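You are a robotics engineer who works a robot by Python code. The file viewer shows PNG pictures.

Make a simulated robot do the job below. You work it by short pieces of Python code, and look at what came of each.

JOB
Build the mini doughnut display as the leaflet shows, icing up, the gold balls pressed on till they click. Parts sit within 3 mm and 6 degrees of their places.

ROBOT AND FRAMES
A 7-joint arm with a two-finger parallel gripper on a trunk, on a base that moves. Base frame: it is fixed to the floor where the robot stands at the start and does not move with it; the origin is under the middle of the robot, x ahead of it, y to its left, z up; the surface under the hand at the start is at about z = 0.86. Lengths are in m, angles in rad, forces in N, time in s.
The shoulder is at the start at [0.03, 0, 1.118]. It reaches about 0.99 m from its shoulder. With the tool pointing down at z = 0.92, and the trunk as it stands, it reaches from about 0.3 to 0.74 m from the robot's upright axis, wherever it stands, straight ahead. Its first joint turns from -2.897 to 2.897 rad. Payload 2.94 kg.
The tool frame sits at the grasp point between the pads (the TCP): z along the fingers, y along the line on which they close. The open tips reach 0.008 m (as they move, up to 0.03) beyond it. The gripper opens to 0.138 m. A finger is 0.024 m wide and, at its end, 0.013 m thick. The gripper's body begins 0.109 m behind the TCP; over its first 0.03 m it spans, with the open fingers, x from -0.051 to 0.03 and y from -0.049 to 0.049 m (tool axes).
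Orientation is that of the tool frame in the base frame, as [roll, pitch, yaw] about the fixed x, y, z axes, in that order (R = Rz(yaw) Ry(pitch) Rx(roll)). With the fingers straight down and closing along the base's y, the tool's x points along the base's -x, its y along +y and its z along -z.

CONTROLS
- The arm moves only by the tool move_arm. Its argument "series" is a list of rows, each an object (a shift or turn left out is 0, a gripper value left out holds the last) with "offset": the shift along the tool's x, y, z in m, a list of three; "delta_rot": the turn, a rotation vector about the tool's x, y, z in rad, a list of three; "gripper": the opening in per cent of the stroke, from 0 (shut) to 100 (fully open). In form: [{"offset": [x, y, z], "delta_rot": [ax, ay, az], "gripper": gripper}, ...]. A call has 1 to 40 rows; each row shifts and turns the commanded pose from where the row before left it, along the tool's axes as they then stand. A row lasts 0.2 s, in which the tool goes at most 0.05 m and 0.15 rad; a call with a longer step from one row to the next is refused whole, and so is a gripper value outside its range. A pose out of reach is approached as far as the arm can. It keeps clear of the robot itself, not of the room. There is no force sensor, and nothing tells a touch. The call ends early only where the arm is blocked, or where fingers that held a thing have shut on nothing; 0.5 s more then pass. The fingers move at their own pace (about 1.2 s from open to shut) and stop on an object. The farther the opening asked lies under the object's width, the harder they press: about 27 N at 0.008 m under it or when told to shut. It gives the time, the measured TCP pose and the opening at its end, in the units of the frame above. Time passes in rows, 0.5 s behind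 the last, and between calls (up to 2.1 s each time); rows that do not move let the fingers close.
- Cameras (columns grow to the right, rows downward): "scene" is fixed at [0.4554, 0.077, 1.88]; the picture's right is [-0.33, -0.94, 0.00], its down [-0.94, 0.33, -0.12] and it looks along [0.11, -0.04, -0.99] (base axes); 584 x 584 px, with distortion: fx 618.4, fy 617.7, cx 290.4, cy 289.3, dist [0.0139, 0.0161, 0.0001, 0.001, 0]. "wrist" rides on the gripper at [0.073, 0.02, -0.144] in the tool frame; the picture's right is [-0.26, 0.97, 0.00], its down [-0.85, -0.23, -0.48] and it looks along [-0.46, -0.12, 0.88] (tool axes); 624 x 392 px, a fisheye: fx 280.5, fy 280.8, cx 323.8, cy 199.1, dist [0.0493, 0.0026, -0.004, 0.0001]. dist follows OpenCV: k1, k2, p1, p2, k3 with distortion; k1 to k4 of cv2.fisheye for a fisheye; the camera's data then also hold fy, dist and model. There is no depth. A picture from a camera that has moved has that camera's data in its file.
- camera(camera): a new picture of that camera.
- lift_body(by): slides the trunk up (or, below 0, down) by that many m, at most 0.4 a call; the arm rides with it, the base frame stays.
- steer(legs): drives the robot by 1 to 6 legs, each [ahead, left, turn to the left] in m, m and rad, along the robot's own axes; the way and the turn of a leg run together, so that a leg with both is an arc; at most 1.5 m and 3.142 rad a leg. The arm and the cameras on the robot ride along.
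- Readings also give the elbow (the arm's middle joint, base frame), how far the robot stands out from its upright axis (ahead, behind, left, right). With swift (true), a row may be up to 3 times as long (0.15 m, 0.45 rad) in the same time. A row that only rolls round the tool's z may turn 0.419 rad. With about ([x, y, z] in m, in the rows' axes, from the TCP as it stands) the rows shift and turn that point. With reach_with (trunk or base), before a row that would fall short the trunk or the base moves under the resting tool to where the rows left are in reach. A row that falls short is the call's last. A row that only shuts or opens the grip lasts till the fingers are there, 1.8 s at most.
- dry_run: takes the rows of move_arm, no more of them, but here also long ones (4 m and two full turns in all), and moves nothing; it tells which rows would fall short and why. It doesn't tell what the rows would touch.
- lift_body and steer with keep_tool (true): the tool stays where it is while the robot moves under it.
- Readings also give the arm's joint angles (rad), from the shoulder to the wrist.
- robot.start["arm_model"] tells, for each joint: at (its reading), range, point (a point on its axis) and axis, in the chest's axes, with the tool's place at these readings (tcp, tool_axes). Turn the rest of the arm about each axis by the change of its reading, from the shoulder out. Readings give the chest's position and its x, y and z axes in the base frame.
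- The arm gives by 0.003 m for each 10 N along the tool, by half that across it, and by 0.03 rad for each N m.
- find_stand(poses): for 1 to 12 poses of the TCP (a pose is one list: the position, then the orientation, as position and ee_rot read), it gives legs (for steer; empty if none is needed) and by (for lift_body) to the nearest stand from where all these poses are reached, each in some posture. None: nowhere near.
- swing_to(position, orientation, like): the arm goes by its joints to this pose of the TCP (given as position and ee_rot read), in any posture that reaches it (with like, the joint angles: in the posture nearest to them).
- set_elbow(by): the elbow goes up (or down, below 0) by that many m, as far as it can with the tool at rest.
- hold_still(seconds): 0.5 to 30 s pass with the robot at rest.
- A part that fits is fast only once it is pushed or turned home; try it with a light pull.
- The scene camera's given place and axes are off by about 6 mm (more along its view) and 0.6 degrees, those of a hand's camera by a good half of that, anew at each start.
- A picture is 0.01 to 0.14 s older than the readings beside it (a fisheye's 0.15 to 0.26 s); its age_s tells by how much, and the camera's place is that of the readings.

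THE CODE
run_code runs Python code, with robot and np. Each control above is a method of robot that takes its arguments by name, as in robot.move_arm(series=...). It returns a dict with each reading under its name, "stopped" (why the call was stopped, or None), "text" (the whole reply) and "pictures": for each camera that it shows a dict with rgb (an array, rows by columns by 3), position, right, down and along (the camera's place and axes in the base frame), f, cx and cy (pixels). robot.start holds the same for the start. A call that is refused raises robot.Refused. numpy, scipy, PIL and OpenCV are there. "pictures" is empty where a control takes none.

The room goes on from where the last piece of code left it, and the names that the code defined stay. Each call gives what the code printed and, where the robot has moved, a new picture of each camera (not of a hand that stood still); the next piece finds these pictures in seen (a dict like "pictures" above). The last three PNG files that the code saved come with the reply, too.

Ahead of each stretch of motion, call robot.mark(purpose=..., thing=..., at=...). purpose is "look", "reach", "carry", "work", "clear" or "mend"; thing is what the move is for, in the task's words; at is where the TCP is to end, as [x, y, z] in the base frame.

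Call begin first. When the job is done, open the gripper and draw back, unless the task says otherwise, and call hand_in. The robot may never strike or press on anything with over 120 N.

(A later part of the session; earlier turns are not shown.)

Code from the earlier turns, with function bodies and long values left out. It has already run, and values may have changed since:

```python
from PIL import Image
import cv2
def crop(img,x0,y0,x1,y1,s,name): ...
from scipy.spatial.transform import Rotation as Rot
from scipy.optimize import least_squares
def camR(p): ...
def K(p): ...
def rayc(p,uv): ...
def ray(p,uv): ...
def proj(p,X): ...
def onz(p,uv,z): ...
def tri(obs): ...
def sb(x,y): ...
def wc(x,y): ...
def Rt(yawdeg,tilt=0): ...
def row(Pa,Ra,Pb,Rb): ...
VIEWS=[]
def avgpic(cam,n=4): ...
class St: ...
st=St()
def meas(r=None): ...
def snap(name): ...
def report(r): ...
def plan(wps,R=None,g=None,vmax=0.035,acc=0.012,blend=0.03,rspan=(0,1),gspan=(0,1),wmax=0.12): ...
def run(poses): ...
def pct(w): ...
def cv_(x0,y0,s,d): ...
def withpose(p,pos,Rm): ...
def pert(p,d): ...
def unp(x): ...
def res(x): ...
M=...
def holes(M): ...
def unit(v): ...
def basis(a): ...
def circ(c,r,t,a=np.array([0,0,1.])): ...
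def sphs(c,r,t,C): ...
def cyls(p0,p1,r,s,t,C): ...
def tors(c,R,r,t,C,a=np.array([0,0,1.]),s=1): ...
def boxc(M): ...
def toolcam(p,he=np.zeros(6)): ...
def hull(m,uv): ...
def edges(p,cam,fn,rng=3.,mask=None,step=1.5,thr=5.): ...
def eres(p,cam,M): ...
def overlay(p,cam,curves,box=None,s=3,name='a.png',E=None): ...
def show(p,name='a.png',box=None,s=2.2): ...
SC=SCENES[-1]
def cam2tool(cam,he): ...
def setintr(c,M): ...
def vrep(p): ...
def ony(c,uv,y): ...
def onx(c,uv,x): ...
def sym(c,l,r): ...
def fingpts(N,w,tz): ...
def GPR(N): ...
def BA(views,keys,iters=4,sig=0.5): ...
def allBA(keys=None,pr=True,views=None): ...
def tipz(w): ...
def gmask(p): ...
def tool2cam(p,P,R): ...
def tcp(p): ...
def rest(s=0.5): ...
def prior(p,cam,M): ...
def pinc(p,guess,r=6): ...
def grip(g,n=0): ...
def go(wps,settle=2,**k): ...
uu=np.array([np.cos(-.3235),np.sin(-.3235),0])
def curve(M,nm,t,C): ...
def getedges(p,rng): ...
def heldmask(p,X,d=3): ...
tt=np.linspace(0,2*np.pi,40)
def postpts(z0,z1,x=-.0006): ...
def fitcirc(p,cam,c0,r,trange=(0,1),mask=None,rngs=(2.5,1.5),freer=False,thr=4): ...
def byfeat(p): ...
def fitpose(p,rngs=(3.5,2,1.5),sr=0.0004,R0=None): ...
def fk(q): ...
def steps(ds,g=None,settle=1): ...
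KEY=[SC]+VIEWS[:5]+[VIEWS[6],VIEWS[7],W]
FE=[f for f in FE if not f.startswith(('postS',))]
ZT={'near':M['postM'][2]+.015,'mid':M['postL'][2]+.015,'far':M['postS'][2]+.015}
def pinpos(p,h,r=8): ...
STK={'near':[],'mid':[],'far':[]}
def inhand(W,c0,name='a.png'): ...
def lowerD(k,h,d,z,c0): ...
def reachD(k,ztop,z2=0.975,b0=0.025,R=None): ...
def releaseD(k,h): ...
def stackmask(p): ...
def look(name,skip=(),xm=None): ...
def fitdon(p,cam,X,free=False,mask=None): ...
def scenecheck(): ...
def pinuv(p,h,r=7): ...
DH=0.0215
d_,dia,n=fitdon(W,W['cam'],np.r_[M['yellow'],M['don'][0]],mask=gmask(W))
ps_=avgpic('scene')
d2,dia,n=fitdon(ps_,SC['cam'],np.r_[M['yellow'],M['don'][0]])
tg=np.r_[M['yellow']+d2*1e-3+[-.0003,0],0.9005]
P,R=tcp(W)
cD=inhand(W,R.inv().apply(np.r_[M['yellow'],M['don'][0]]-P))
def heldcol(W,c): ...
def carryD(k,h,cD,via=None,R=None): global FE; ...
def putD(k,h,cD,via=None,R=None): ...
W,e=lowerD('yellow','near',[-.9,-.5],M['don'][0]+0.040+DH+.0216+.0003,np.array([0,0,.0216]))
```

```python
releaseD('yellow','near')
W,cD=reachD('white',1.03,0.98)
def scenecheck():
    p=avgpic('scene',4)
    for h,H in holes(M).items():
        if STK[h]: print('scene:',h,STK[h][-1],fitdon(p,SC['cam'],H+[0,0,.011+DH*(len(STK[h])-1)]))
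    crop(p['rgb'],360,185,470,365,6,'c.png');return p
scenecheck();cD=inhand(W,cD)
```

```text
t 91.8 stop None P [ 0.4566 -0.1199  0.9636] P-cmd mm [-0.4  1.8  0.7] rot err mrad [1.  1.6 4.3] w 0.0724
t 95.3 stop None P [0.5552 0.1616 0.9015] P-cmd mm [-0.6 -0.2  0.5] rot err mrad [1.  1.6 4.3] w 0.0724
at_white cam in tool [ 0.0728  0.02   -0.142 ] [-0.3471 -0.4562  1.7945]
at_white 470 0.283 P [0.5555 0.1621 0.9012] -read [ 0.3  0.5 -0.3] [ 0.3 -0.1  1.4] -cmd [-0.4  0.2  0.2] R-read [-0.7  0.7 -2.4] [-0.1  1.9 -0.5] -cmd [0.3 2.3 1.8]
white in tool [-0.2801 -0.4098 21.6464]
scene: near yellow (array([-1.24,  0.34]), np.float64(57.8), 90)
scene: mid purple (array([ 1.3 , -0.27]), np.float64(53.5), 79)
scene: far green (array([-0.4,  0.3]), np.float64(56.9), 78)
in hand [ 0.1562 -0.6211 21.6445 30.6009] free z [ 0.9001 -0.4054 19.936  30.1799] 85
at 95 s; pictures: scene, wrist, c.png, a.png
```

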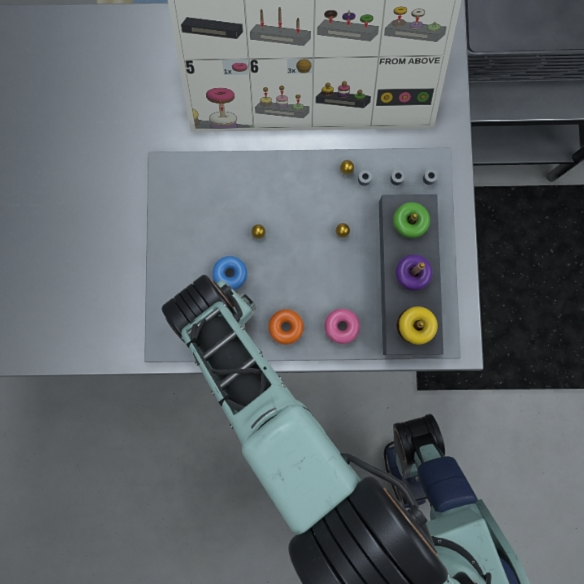

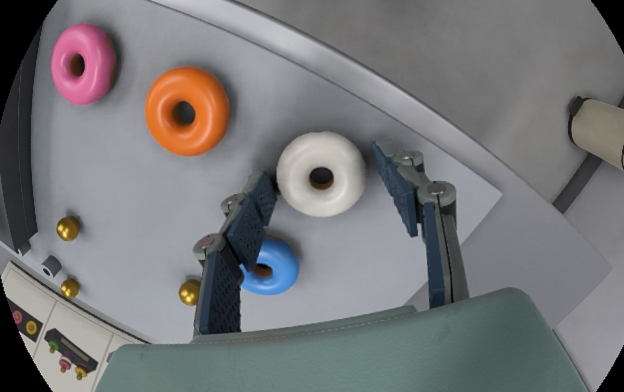

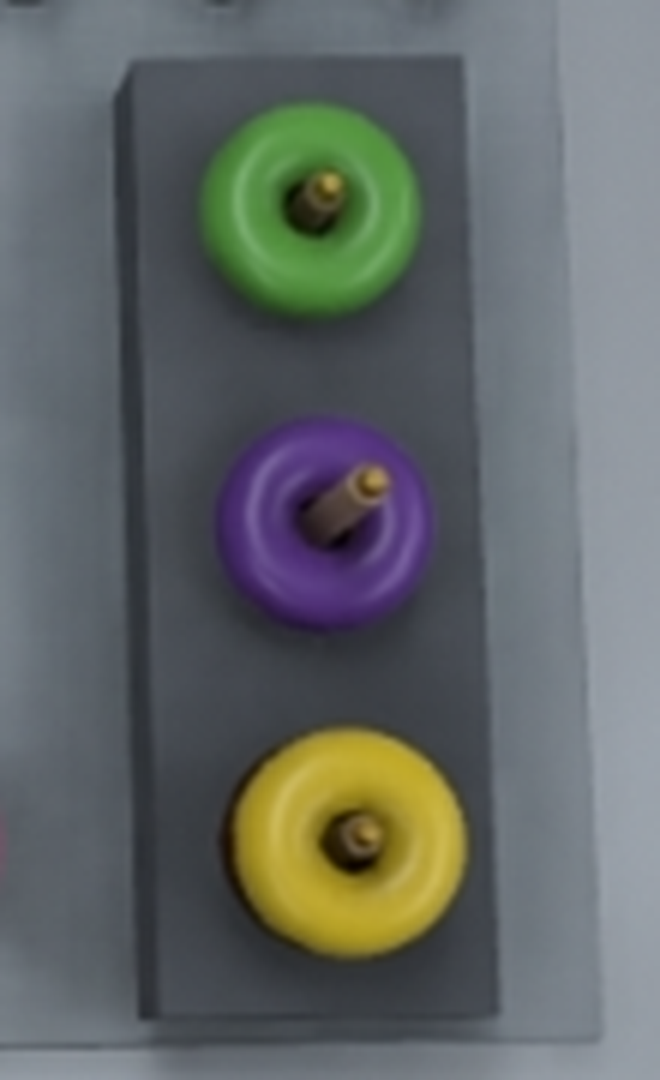

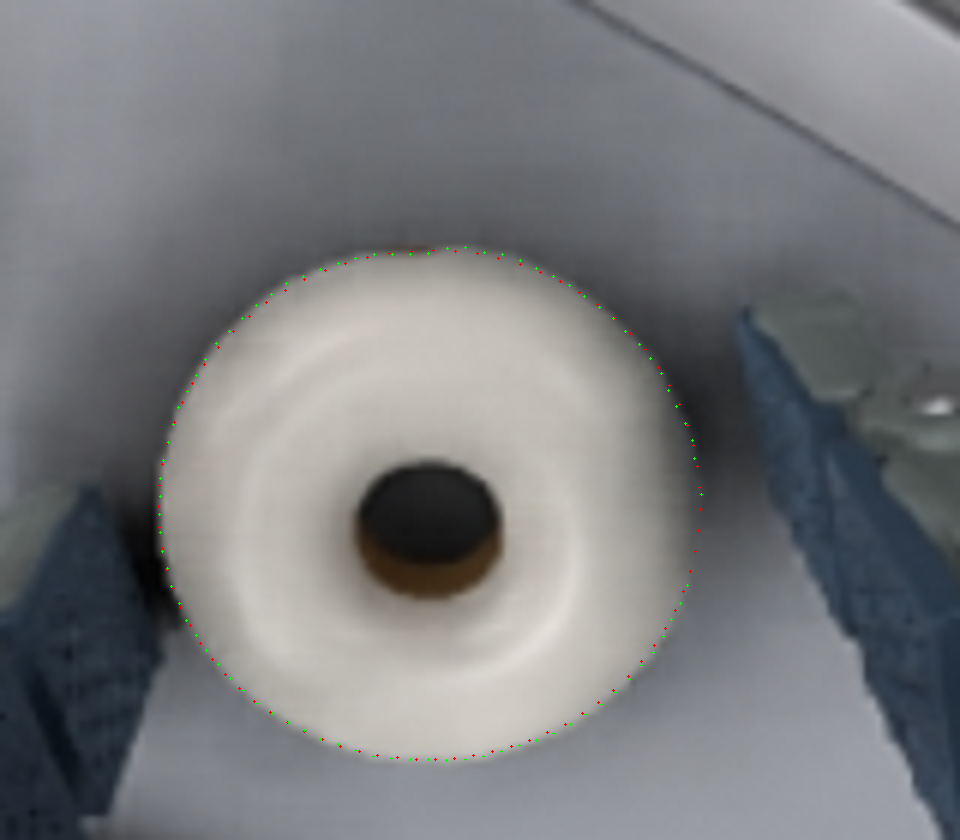

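```python
zg=cD[2]
W,cD,e=carryD('white','mid',cD,via=1.01)
```

```text
t 96.8 stop None P [0.5552 0.1616 0.9017] P-cmd mm [-0.6 -0.2  0.7] rot err mrad [-0.5 -0.3  4.3] w 0.0508
t 100.3 stop None P [ 0.5387 -0.1475  1.0251] P-cmd mm [ 0.7  1.2 -0.5] rot err mrad [1.4 0.7 4.3] w 0.0503
over_white cam in tool [ 0.0731  0.0196 -0.1445] [-0.3445 -0.455   1.7936]
over_white 462 0.128 P [ 0.5384 -0.1477  1.0267] -read [-0.3 -0.2  1.6] [ 0.1 -0.   0.9] -cmd [0.4 1.  1.1] R-read [-1.2  0.4 -1.4] [ 1.1 -0.2 -0.3] -cmd [0.3 1.1 2.9]
colour [0.3416 0.3353 0.3231] [0.3411 0.3354 0.3234]
in hand [ 0.2144 -0.1398 22.1428 28.5737] free z [ 1.2076  0.1552 19.8165 27.7228] 61
hole - doughnut [-0.374  -0.9043]
at 100 s; pictures: scene, wrist, a.png
```

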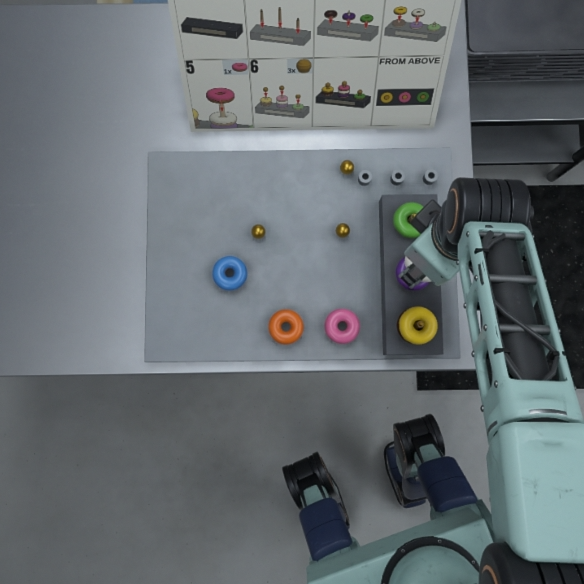

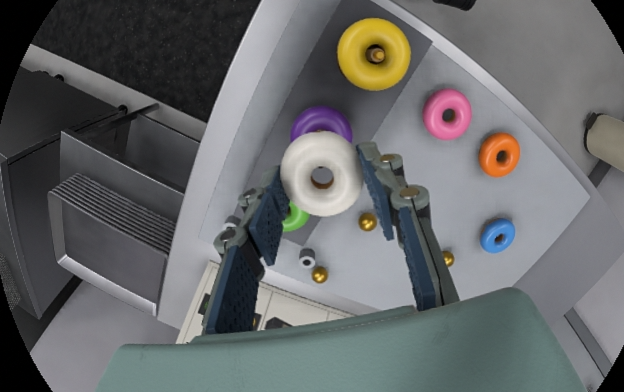

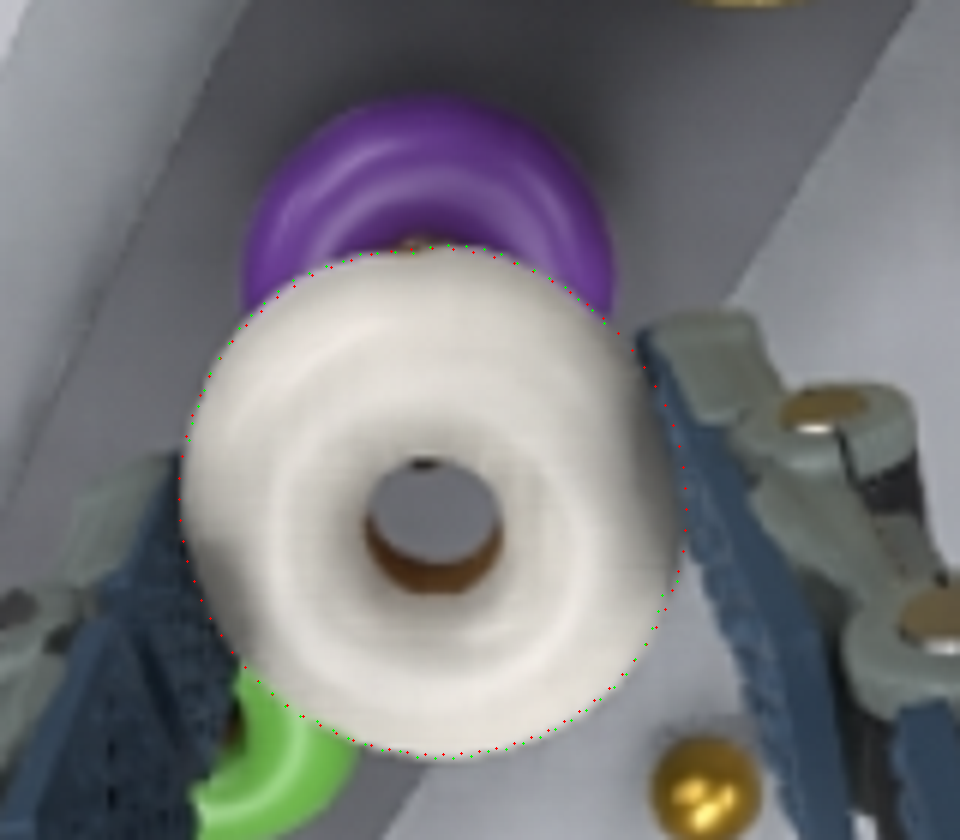

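```python
W,e=lowerD('white','mid',[0,-.7],M['don'][0]+0.040+DH+zg+.0002,cD)
Image.open('a.png').save('b.png')
assert np.linalg.norm(e[:2])<1.5 and abs(e[2]+32.5)<1.7
robot.mark(purpose='clear',thing='white doughnut',at=[float(st.P[0]),float(st.P[1]),1.04])
grip(pct(0.070));STK['mid'].append('white')
W,cD=reachD('pink',1.05,1.035)
cD=inhand(W,cD)
```

```text
t 102.2 stop None P [ 0.5384 -0.1492  0.9637] P-cmd mm [0.4 0.2 0.8] rot err mrad [-0.5 -0.3  4.3] w 0.0503
down_white cam in tool [ 0.0722  0.0195 -0.1445] [-0.3473 -0.4525  1.7943]
down_white 423 0.126 P [ 0.5387 -0.149   0.9642] -read [0.3 0.2 0.5] [ 0.  -0.5 -0.1] -cmd [0.7 0.4 1.4] R-read [ 0.5  0.9 -1.9] [-0.4 -0.6 -1. ] -cmd [-0.1  0.6  2.4]
in hand [ 0.1781 -0.0165 22.1408 28.6777] free z [ 1.3167  0.2923 19.5336 27.7848] 61
hole - doughnut [ -0.6599   0.3346 -33.6155] pin [ 0.3036 -0.3428  0.    ]
t 103.0 stop None P [ 0.5384 -0.1492  0.9638] P-cmd mm [0.4 0.2 0.9] rot err mrad [-0.5 -0.3  4.3] w 0.0705
t 106.1 stop None P [ 0.4961 -0.0167  0.9019] P-cmd mm [-0.4 -0.2  0.9] rot err mrad [-0.5 -0.3  4.3] w 0.0705
at_pink cam in tool [ 0.0727  0.0181 -0.1424] [-0.3472 -0.4523  1.7947]
at_pink 425 0.217 P [ 0.4971 -0.017   0.902 ] -read [ 1.  -0.3  0.1] [0.5 0.6 1.6] -cmd [ 0.6 -0.5  1. ] R-read [-0.9 -0.6 -2.7] [-1.9 -2.3 -1.4] -cmd [-1.5 -0.8  1.6]
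pink in tool [ 0.3454  0.6965 22.4876]
in hand [ 0.5517  0.6654 22.4873 30.2597] free z [ 0.67    0.6948 22.2201 30.1932] 89
at 106 s; pictures: scene, wrist, b.png, a.png
```

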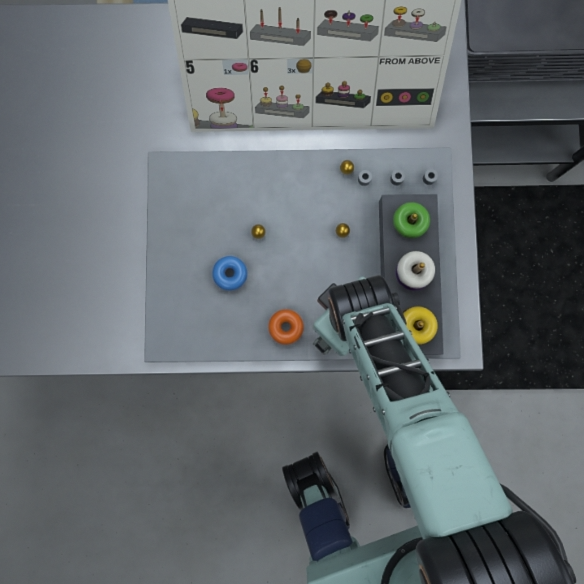

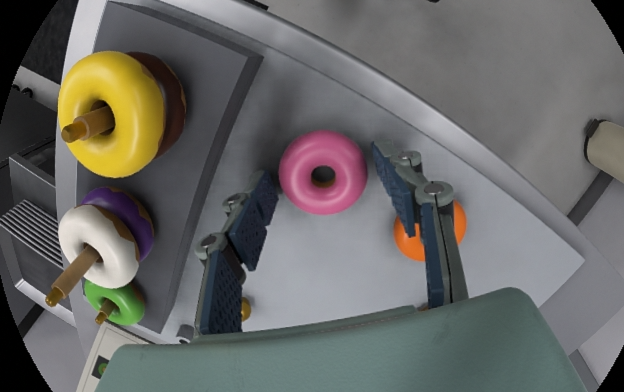

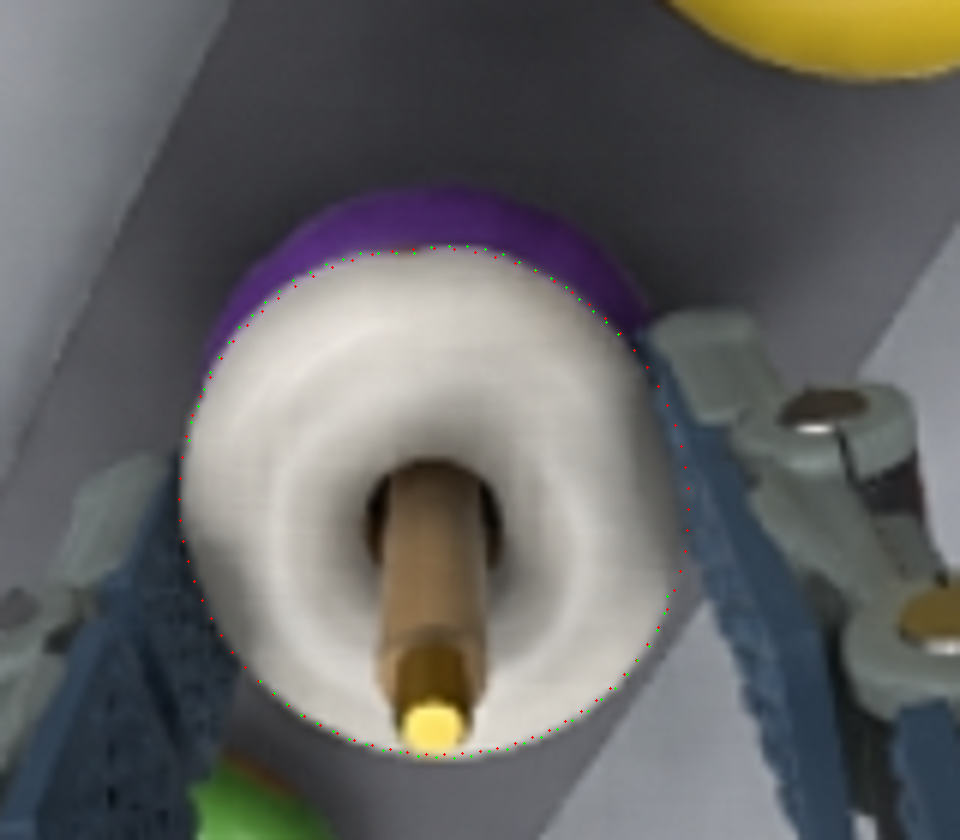

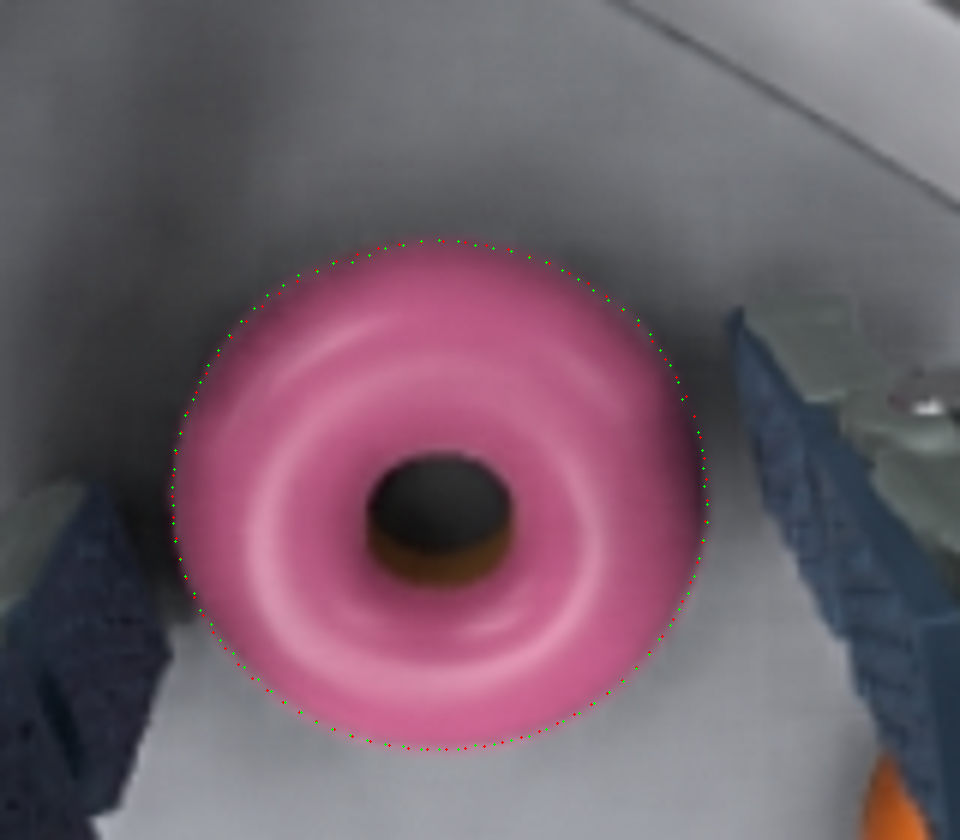

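```python
KEY.append(W)
W,e=putD('pink','mid',cD,via=1.045)
```

```text
t 107.6 stop None P [ 0.4961 -0.0167  0.9016] P-cmd mm [-0.4 -0.2  0.6] rot err mrad [1.4 0.7 4.3] w 0.0502
t 110.6 stop None P [ 0.5388 -0.1485  1.0256] P-cmd mm [ 0.4  0.1 -0.9] rot err mrad [1.4 0.7 4.3] w 0.0509
over_pink cam in tool [ 0.0725  0.0192 -0.1445] [-0.3473 -0.4543  1.7955]
over_pink 371 0.122 P [ 0.5382 -0.1485  1.0273] -read [-0.6 -0.   1.7] [-1.  -0.1  1. ] -cmd [-0.2  0.1  0.9] R-read [-0.7  0.4 -2.1] [-1.2  0.2  0.4] -cmd [0.8 1.1 2.2]
colour [0.4497 0.229  0.3214] [0.4508 0.2277 0.3219]
in hand [ 0.1083 -0.0526 22.9853 27.3413] free z [ 0.9006  0.1833 21.0572 26.7745] 65
hole - doughnut [-0.2226 -0.2167]
t 112.2 stop None P [ 0.5381 -0.1483  0.9852] P-cmd mm [-0.2  0.4 -0.1] rot err mrad [1.4 0.7 4.3] w 0.0509
down_pink cam in tool [ 0.0733  0.0191 -0.1445] [-0.3453 -0.4547  1.7955]
down_pink 372 0.118 P [ 0.5385 -0.1485  0.986 ] -read [ 0.4 -0.2  0.8] [0.7 0.4 0.1] -cmd [0.3 0.2 0.6] R-read [-1.1  0.6 -2. ] [ 0.1 -0.1  0.7] -cmd [0.4 1.3 2.3]
in hand [ 0.0756 -0.2104 22.9834 27.5799] free z [ 0.8237  0.0556 21.15   26.9919] 66
hole - doughnut [ -0.6203  -0.0767 -54.4982] pin [ 0.1089 -0.3897  0.    ]
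at 112 s; pictures: scene, wrist, b.png, a.png
```

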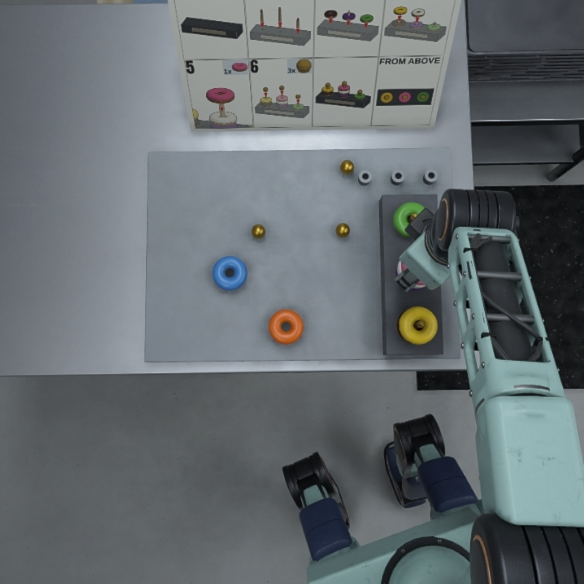

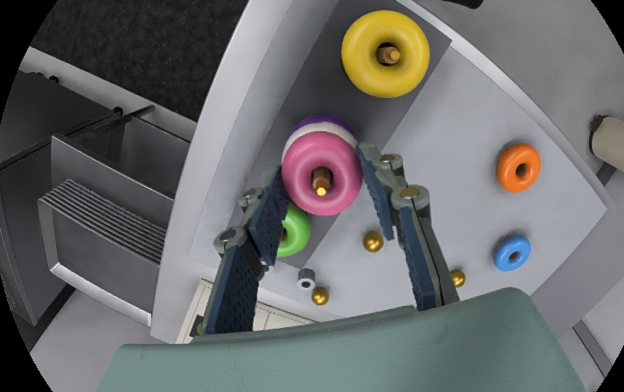

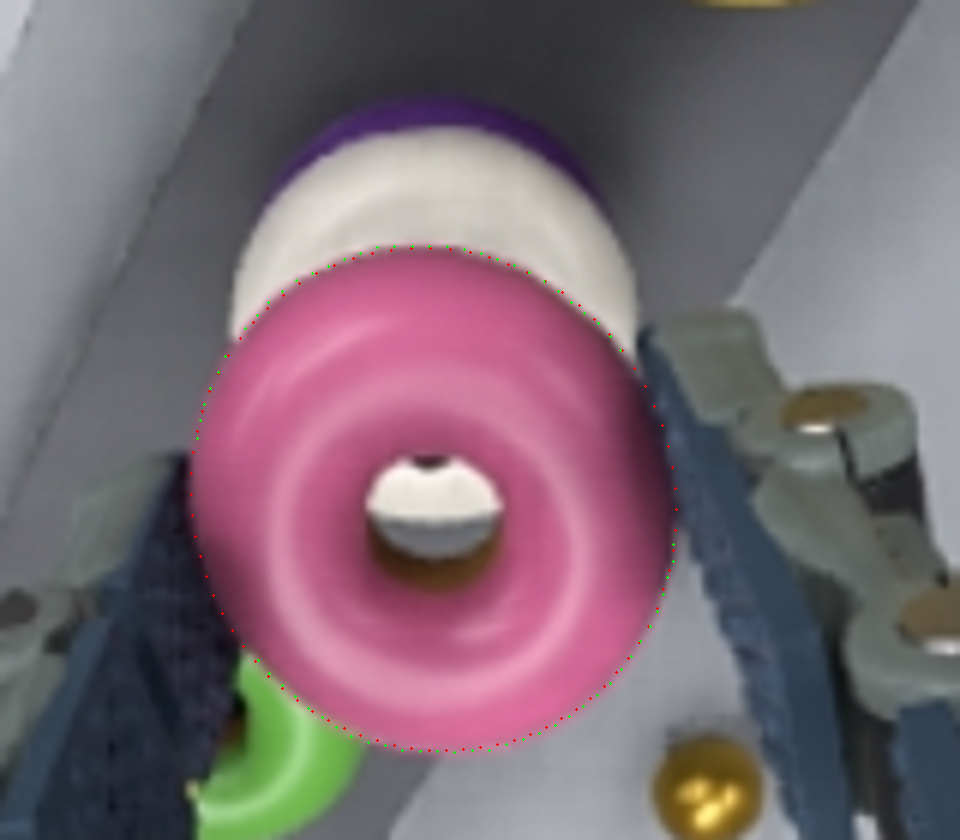

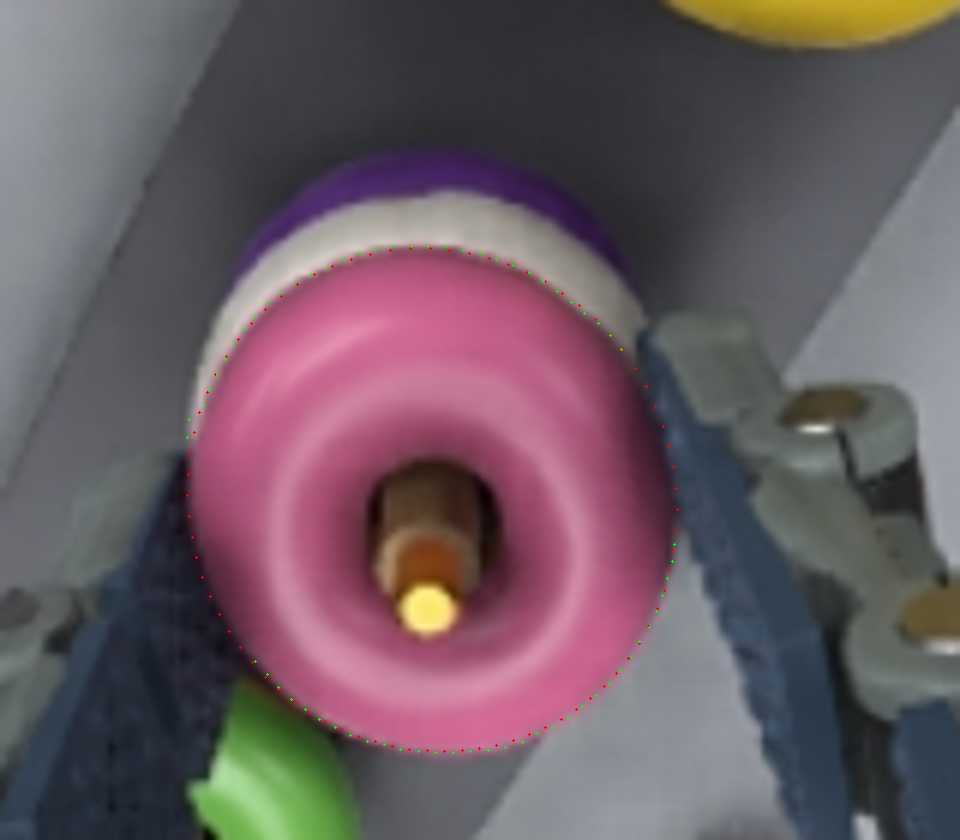

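```python
for a,b in(((943,470),(298,427)),((640,724),(697,203))):
    X,r=tri([(SC['cam'],np.array([300+a[0]/9-.5,45+a[1]/9-.5])),(VIEWS[3]['cam'],np.array([270+b[0]/8-.5,215+b[1]/8-.5]))]);print('leaflet',X,X@uu,r)
print('ball1 u',np.r_[M['ball1'],0]@uu)
robot.mark(purpose='clear',thing='pink doughnut',at=[float(st.P[0]),float(st.P[1]),1.04])
grip(pct(0.068));STK['mid'].append('pink')
def ballhand(W,c0,name='a.png'):
    ct=setintr(toolcam(W,M['he']),M);x=np.r_[c0,M['ball'][1]];m=cv2.erode(gmask(W),np.ones((5,5),np.uint8))
    if W['gw']<.027: m[:,:322]=0
    fn=lambda t,x:sphs(x[:3],x[3],2*np.pi*t,ct['position'])
    for rng in(4,2,1.2):
        e=edges(W,ct,lambda t:fn(t,x),rng,m,1.2,3)
        x=least_squares(lambda y:np.r_[((proj(ct,fn(e[0],y))-e[1])*e[2]).sum(1)/.2,(y[2]-c0[2])/1e-5,(y[3]-M['ball'][1])/1e-4],x,loss='soft_l1',x_scale=1e-3).x
    print('ball in hand',x*1e3,len(e[0]),'px',proj(ct,x[:3])[0])
    overlay(W,ct,[fn(np.linspace(0,1,60),x)],(270,105,375,205),9,name,{'a':e});return x[:3]
def reachB(k,ztop,z2,gspan=(.3,.7)):
    tg=np.r_[M[k],0.9012];robot.mark(purpose='reach',thing='gold ball',at=list(map(float,tg)))
    go([np.r_[st.P[:2],ztop],np.r_[tg[:2],z2],tg],g=pct(0.038),gspan=gspan,blend=[0.022,0.04],acc=0.009,vmax=0.045)
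    W=look('at_'+k);P,R=tcp(W);c=R.inv().apply(np.r_[M[k],M['ball'][0]]-P);print(k,'in tool',c*1e3)
    return W,ballhand(W,c)
W,cB=reachB('ball2',1.05,1.01)
show(W,'b.png')
```

```text
leaflet [ 0.8151 -0.2387  0.9189] 0.8486869646935332 [array([ 0.1, -0.1]), array([ 0.2, -0.1])]
leaflet [ 0.8046 -0.1822  0.8711] 0.8207805546863745 [array([ 0. , -0.2]), array([ 0.2, -0.2])]
ball1 u 0.7442461316947153
t 113.0 stop None P [ 0.5381 -0.1483  0.9852] P-cmd mm [-0.2  0.4 -0.1] rot err mrad [1.4 0.7 4.3] w 0.0675
t 115.9 stop None P [ 0.6457 -0.0719  0.8996] P-cmd mm [-0.6  0.5 -1.6] rot err mrad [-4.2 -1.9  3.3] w 0.0377
at_ball2 cam in tool [ 0.0718  0.0175 -0.145 ] [-0.3491 -0.4542  1.7916]
at_ball2 410 0.213 P [ 0.6454 -0.073   0.9015] -read [-0.3 -1.1  1.9] [-2.2 -0.3  0.6] -cmd [-0.9 -0.6  0.3] R-read [ 0.6  0.1 -0.5] [-0.4  1.  -1.9] -cmd [-3.5 -1.9  2.7]
ball2 in tool [-1.1085  0.241  21.7021]
ball in hand [-1.0882  0.3902 21.7021 11.6778] 90 px [323.0619 176.4068]
at 116 s; pictures: scene, wrist, a.png, b.png
```

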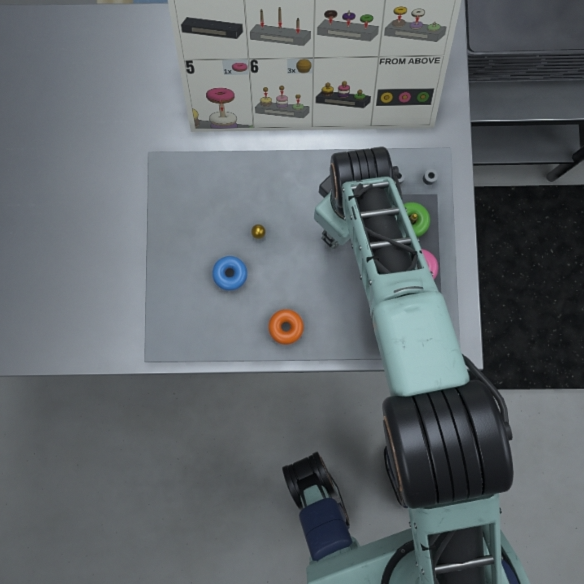

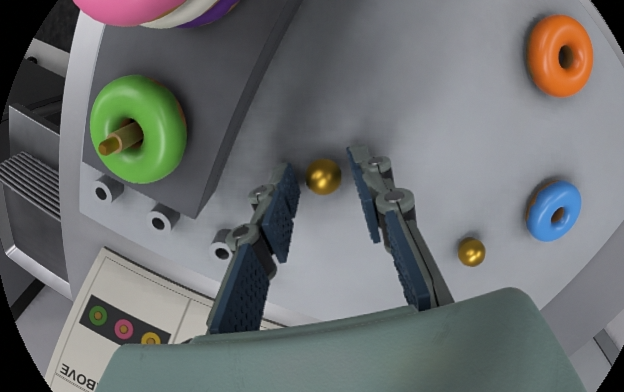

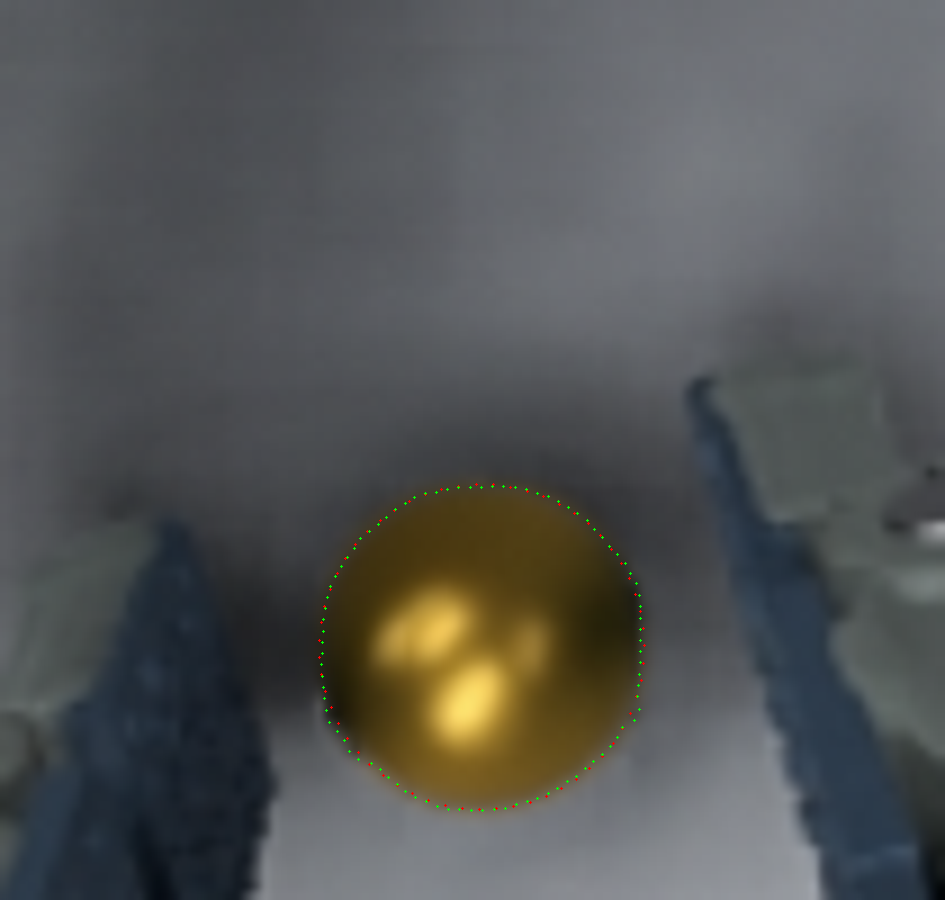

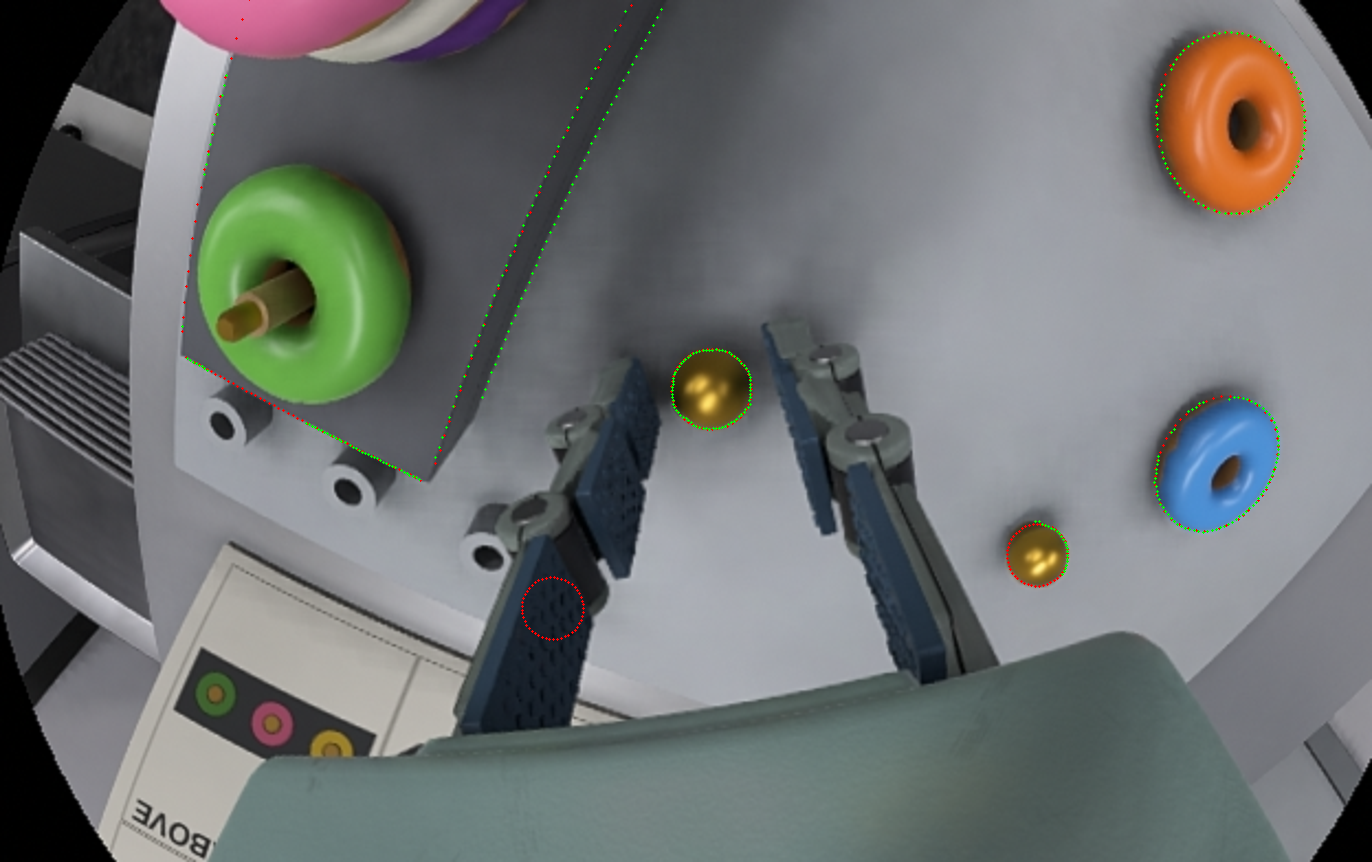

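```python
KEY.append(W)
def carryB(k,h,c,via):
    global FE
    Pn=st.P+st.R.apply([0,0.8*c[1],0]);run([(Pn,st.R,pct(0.031)),(Pn,st.R,pct(0.027)),(Pn,st.R,0)])
    assert 0.018<st.last['gripper_width']<0.026
    FE=[f for f in FE if f!=k];H=holes(M)[h];c=c.copy();c[1]=0
    tg=np.r_[H[:2],ZT[h]+.0113+.040]-st.R.apply(c)
    robot.mark(purpose='carry',thing='gold ball',at=[float(H[0]),float(H[1]),float(ZT[h]+.025)])
    go([np.r_[st.P[:2],via],tg+[0,0,.008],tg],blend=[0.04,0.008],acc=0.009,vmax=0.04)
    W=look('high_'+k,xm=np.r_[circ(c+[0,0,.004],.0125,tt),circ(c-[0,0,.004],.0125,tt)]);P,R=tcp(W);c=ballhand(W,c)
    print('pin',pinpos(W,h,4),'ball-hole',(P+R.apply(c)-H)*1e3)
    return W,c
W,cB=carryB('ball2','near',cB,1.04)
show(W,'b.png')
```

```text
t 117.1 stop None P [ 0.6471 -0.0716  0.8995] P-cmd mm [ 0.9  0.5 -1.7] rot err mrad [-3.7 -2.9  3.3] w 0.023
t 120.2 stop None P [ 0.4559 -0.1204  1.0404] P-cmd mm [-0.7  1.4  1. ] rot err mrad [0.1 1.2 1.3] w 0.023
high_ball2 cam in tool [ 0.0727  0.0178 -0.1442] [-0.3451 -0.4508  1.7923]
high_ball2 249 0.123 P [ 0.4567 -0.1206  1.04  ] -read [ 0.8 -0.2 -0.4] [ 0.5  0.9 -0.6] -cmd [0.1 1.2 0.7] R-read [0.2 1.4 0.8] [ 0.9 -2.  -0.5] -cmd [0.4 2.5 2. ]
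ball in hand [-0.1489 -0.057  21.7022 11.6441] 67 px [322.0103 175.2959]
pin [1.1877 0.1673 0.    ] ball-hole [ -0.767    0.7282 109.8241]
at 120 s; pictures: scene, wrist, a.png, b.png
```

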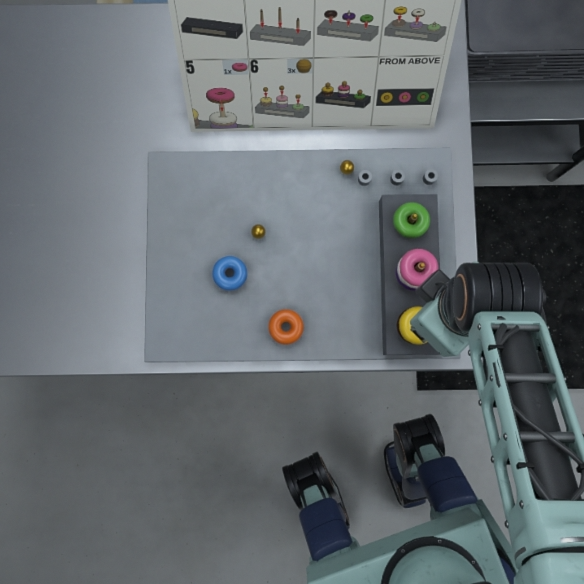

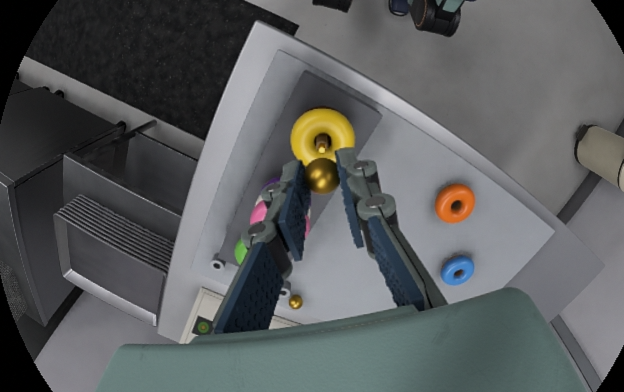

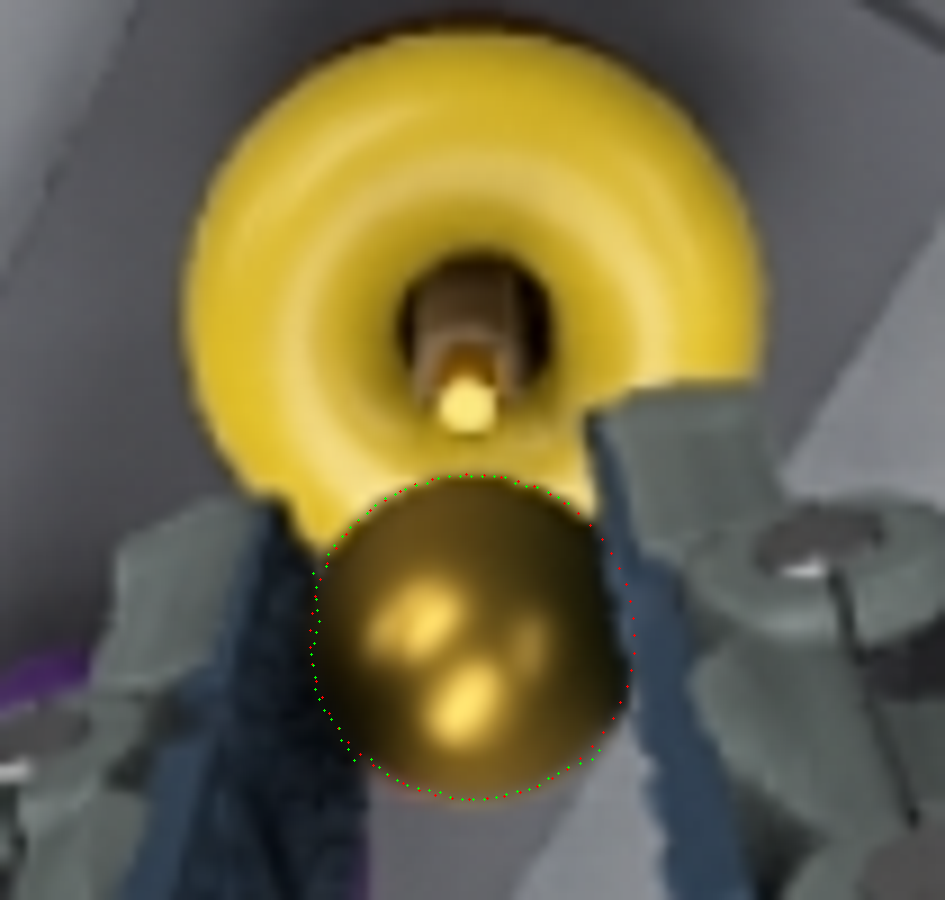

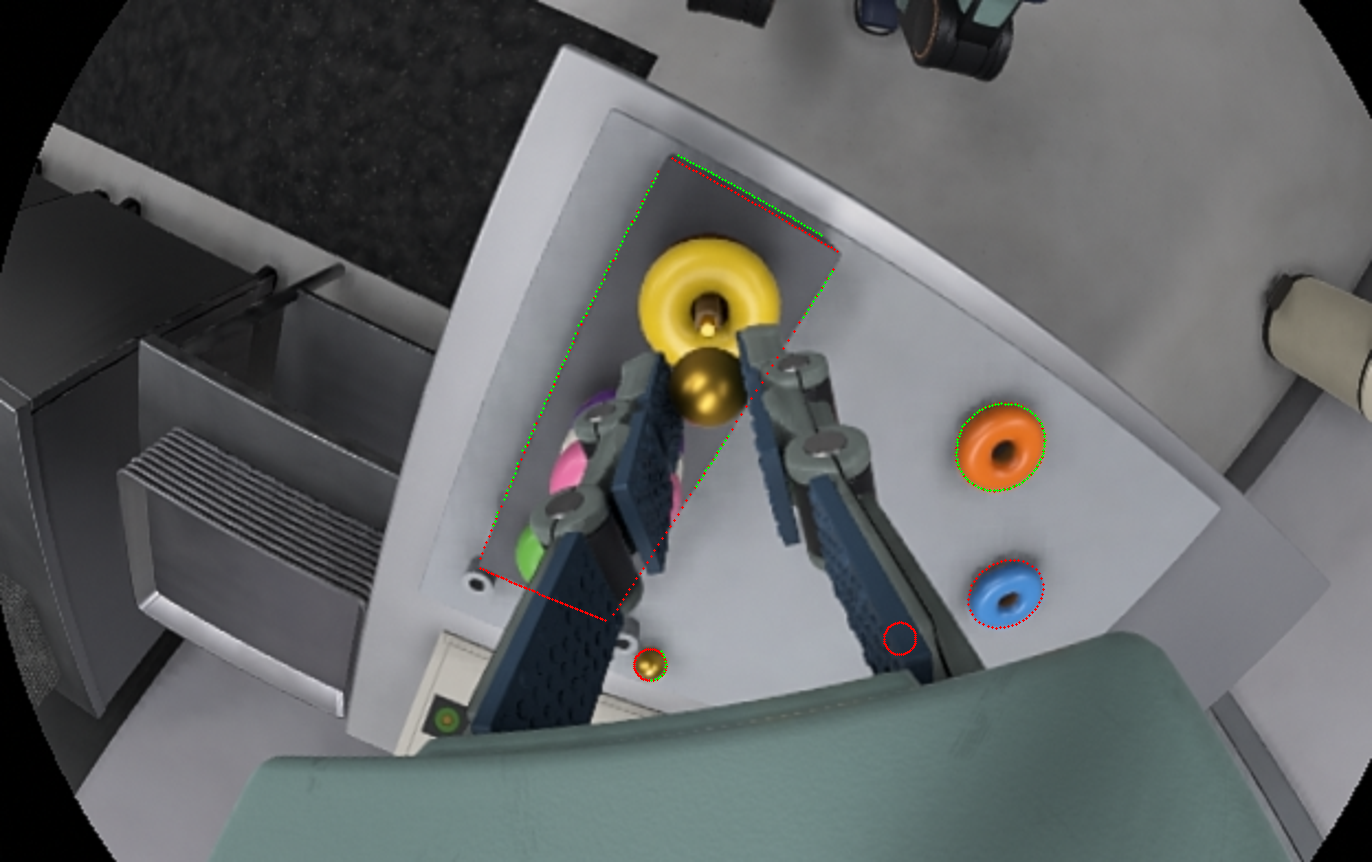

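```python
def pinc2(p,guess,r=5):
    for _ in range(2):
        x,y=np.round(guess).astype(int);a=p['rgbf'][y-r:y+r+1,x-r:x+r+1];v=a.sum(2)
        w=np.clip((v-0.68*v.max())/(0.22*v.max()),0,1);yy,xx=np.mgrid[y-r:y+r+1,x-r:x+r+1];w*=np.hypot(xx-guess[0],yy-guess[1])<r
        guess=np.array([(w*xx).sum(),(w*yy).sum()])/w.sum()
    return guess
def pinX(p,h,r=5):
    X=np.r_[holes(M)[h][:2],ZT[h]];uv=pinc2(p,proj(p['cam'],X)[0],r);Y=onz(p['cam'],uv,ZT[h])[0];print(p['name'],h,'pin px',uv,'off',np.round((Y-X)*1e3,2));return Y
for p in VIEWS:
    if p['name'] in('down_brown','down_yellow','high_ball2'): pinX(p,'near',5 if p is W else 7)
pinX([p for p in VIEWS if p['name']=='over_yellow'][0],'near',6)
curve1=curve
def curve(M,nm,t,C):
    if nm.startswith('S_'): s=M[nm];return tors(s[:3],s[3],M['don'][2],t*2*np.pi,C)
    return curve1(M,nm,t,C)
def addtop(W,h):
    X=holes(M)[h]+[0,0,.011+DH*(len(STK[h])-1)];d_,dia,n=fitdon(W,W['cam'],X,mask=gmask(W)|heldmask(W,circ(cB,.0135,tt)))
    M['S_'+h]=np.r_[X[:2]+d_*1e-3,X[2],dia/2e3-M['don'][2]];print('top doughnut',d_,dia,n)
addtop(W,'near');PIN=pinX(W,'near');P,R=tcp(W);print('pin-ball',(PIN-(P+R.apply(cB)))*1e3)
```

```text
down_brown near pin px [320.047  209.4103] off [-0.48  0.01  0.  ]
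down_yellow near pin px [321.2281 191.7391] off [-0.7   0.04  0.  ]
down_yellow near pin px [320.4725 193.5523] off [-0.36 -0.13  0.  ]
high_ball2 near pin px [321.4497 149.7665] off [-0.37  0.19  0.  ]
over_yellow near pin px [321.7869 164.0657] off [-0.14  0.04  0.  ]
top doughnut [-1.46  0.44] 57.5 54
high_ball2 near pin px [321.4497 149.7665] off [-0.37  0.19  0.  ]
pin-ball [  0.3983  -0.5379 -51.9518]
at 120 s; pictures: none, as the robot has not moved
```

```python
def lookB(name,h,c):
    p=snap(name);p['feats']=list(FE)+['S_'+h]
    P2,R2=cam2tool(p,M['gv']);p['cam']=tool2cam(p,(p['tp']+P2)/2,Rot.concatenate([p['tR'],R2]).mean())
    p['hmask']=heldmask(p,np.r_[circ(c+[0,0,.005],.013,tt),circ(c-[0,0,.008],.013,tt)],5);p['xmask']=stackmask(p)|p['hmask']
    fitpose(p,(3.5,2,1.5));vrep(p);return p
getedges0=getedges
def getedges(p,rng):
    fs=p['feats'];p['feats']=[f for f in fs if not f.startswith('S_')];getedges0(p,rng);p['feats']=fs
    for k in fs:
        if k.startswith('S_'):
            c=p['cam'];e=edges(p,c,lambda t:curve(M,k,t,c['position']),rng,gmask(p)|p.get('hmask',0),1.0,4)
            if len(e[0])>3: p['E'][k]=e
PIN=np.r_[holes(M)['near'][:2]+[-.0004,.0001],ZT['near']]
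go([st.P+[.0004,-.0002,-.038]],acc=0.005,vmax=0.014)
W=lookB('low_ball2','near',cB);P,R=tcp(W);c=ballhand(W,cB);print('pin-ball',(PIN-(P+R.apply(c)))*1e3);byfeat(W)
print('local',fitdon(W,W['cam'],M['S_near'][:3],mask=gmask(W)|W['hmask']))
```

```text
t 121.9 stop None P [ 0.4575 -0.1209  1.0023] P-cmd mm [0.5 1.1 0.9] rot err mrad [1.5 2.9 3.3] w 0.023
low_ball2 cam in tool [ 0.0727  0.0201 -0.1439] [-0.3462 -0.4537  1.7936]
low_ball2 293 0.126 P [ 0.4577 -0.1215  1.0015] -read [ 0.2 -0.6 -0.8] [ 0.5 -1.3 -0.8] -cmd [0.8 0.5 0.2] R-read [-0.   0.4 -0.7] [ 0.5 -0.5 -0.1] -cmd [1.5 3.3 2.5]
ball in hand [ 0.0117 -0.0832 21.7022 11.7417] 63 px [321.905  175.0869]
pin-ball [ -0.5256   0.2953 -13.4761]
{'e_0': (75, 0.09), 'e_2': (28, 0.11), 'b_3': (57, -0.0), 'orange': (90, -0.08), 'S_near': (43, -0.03)}
local (array([-0.11, -0.12]), np.float64(57.3), 44)
at 122 s; pictures: scene, wrist, a.png
```

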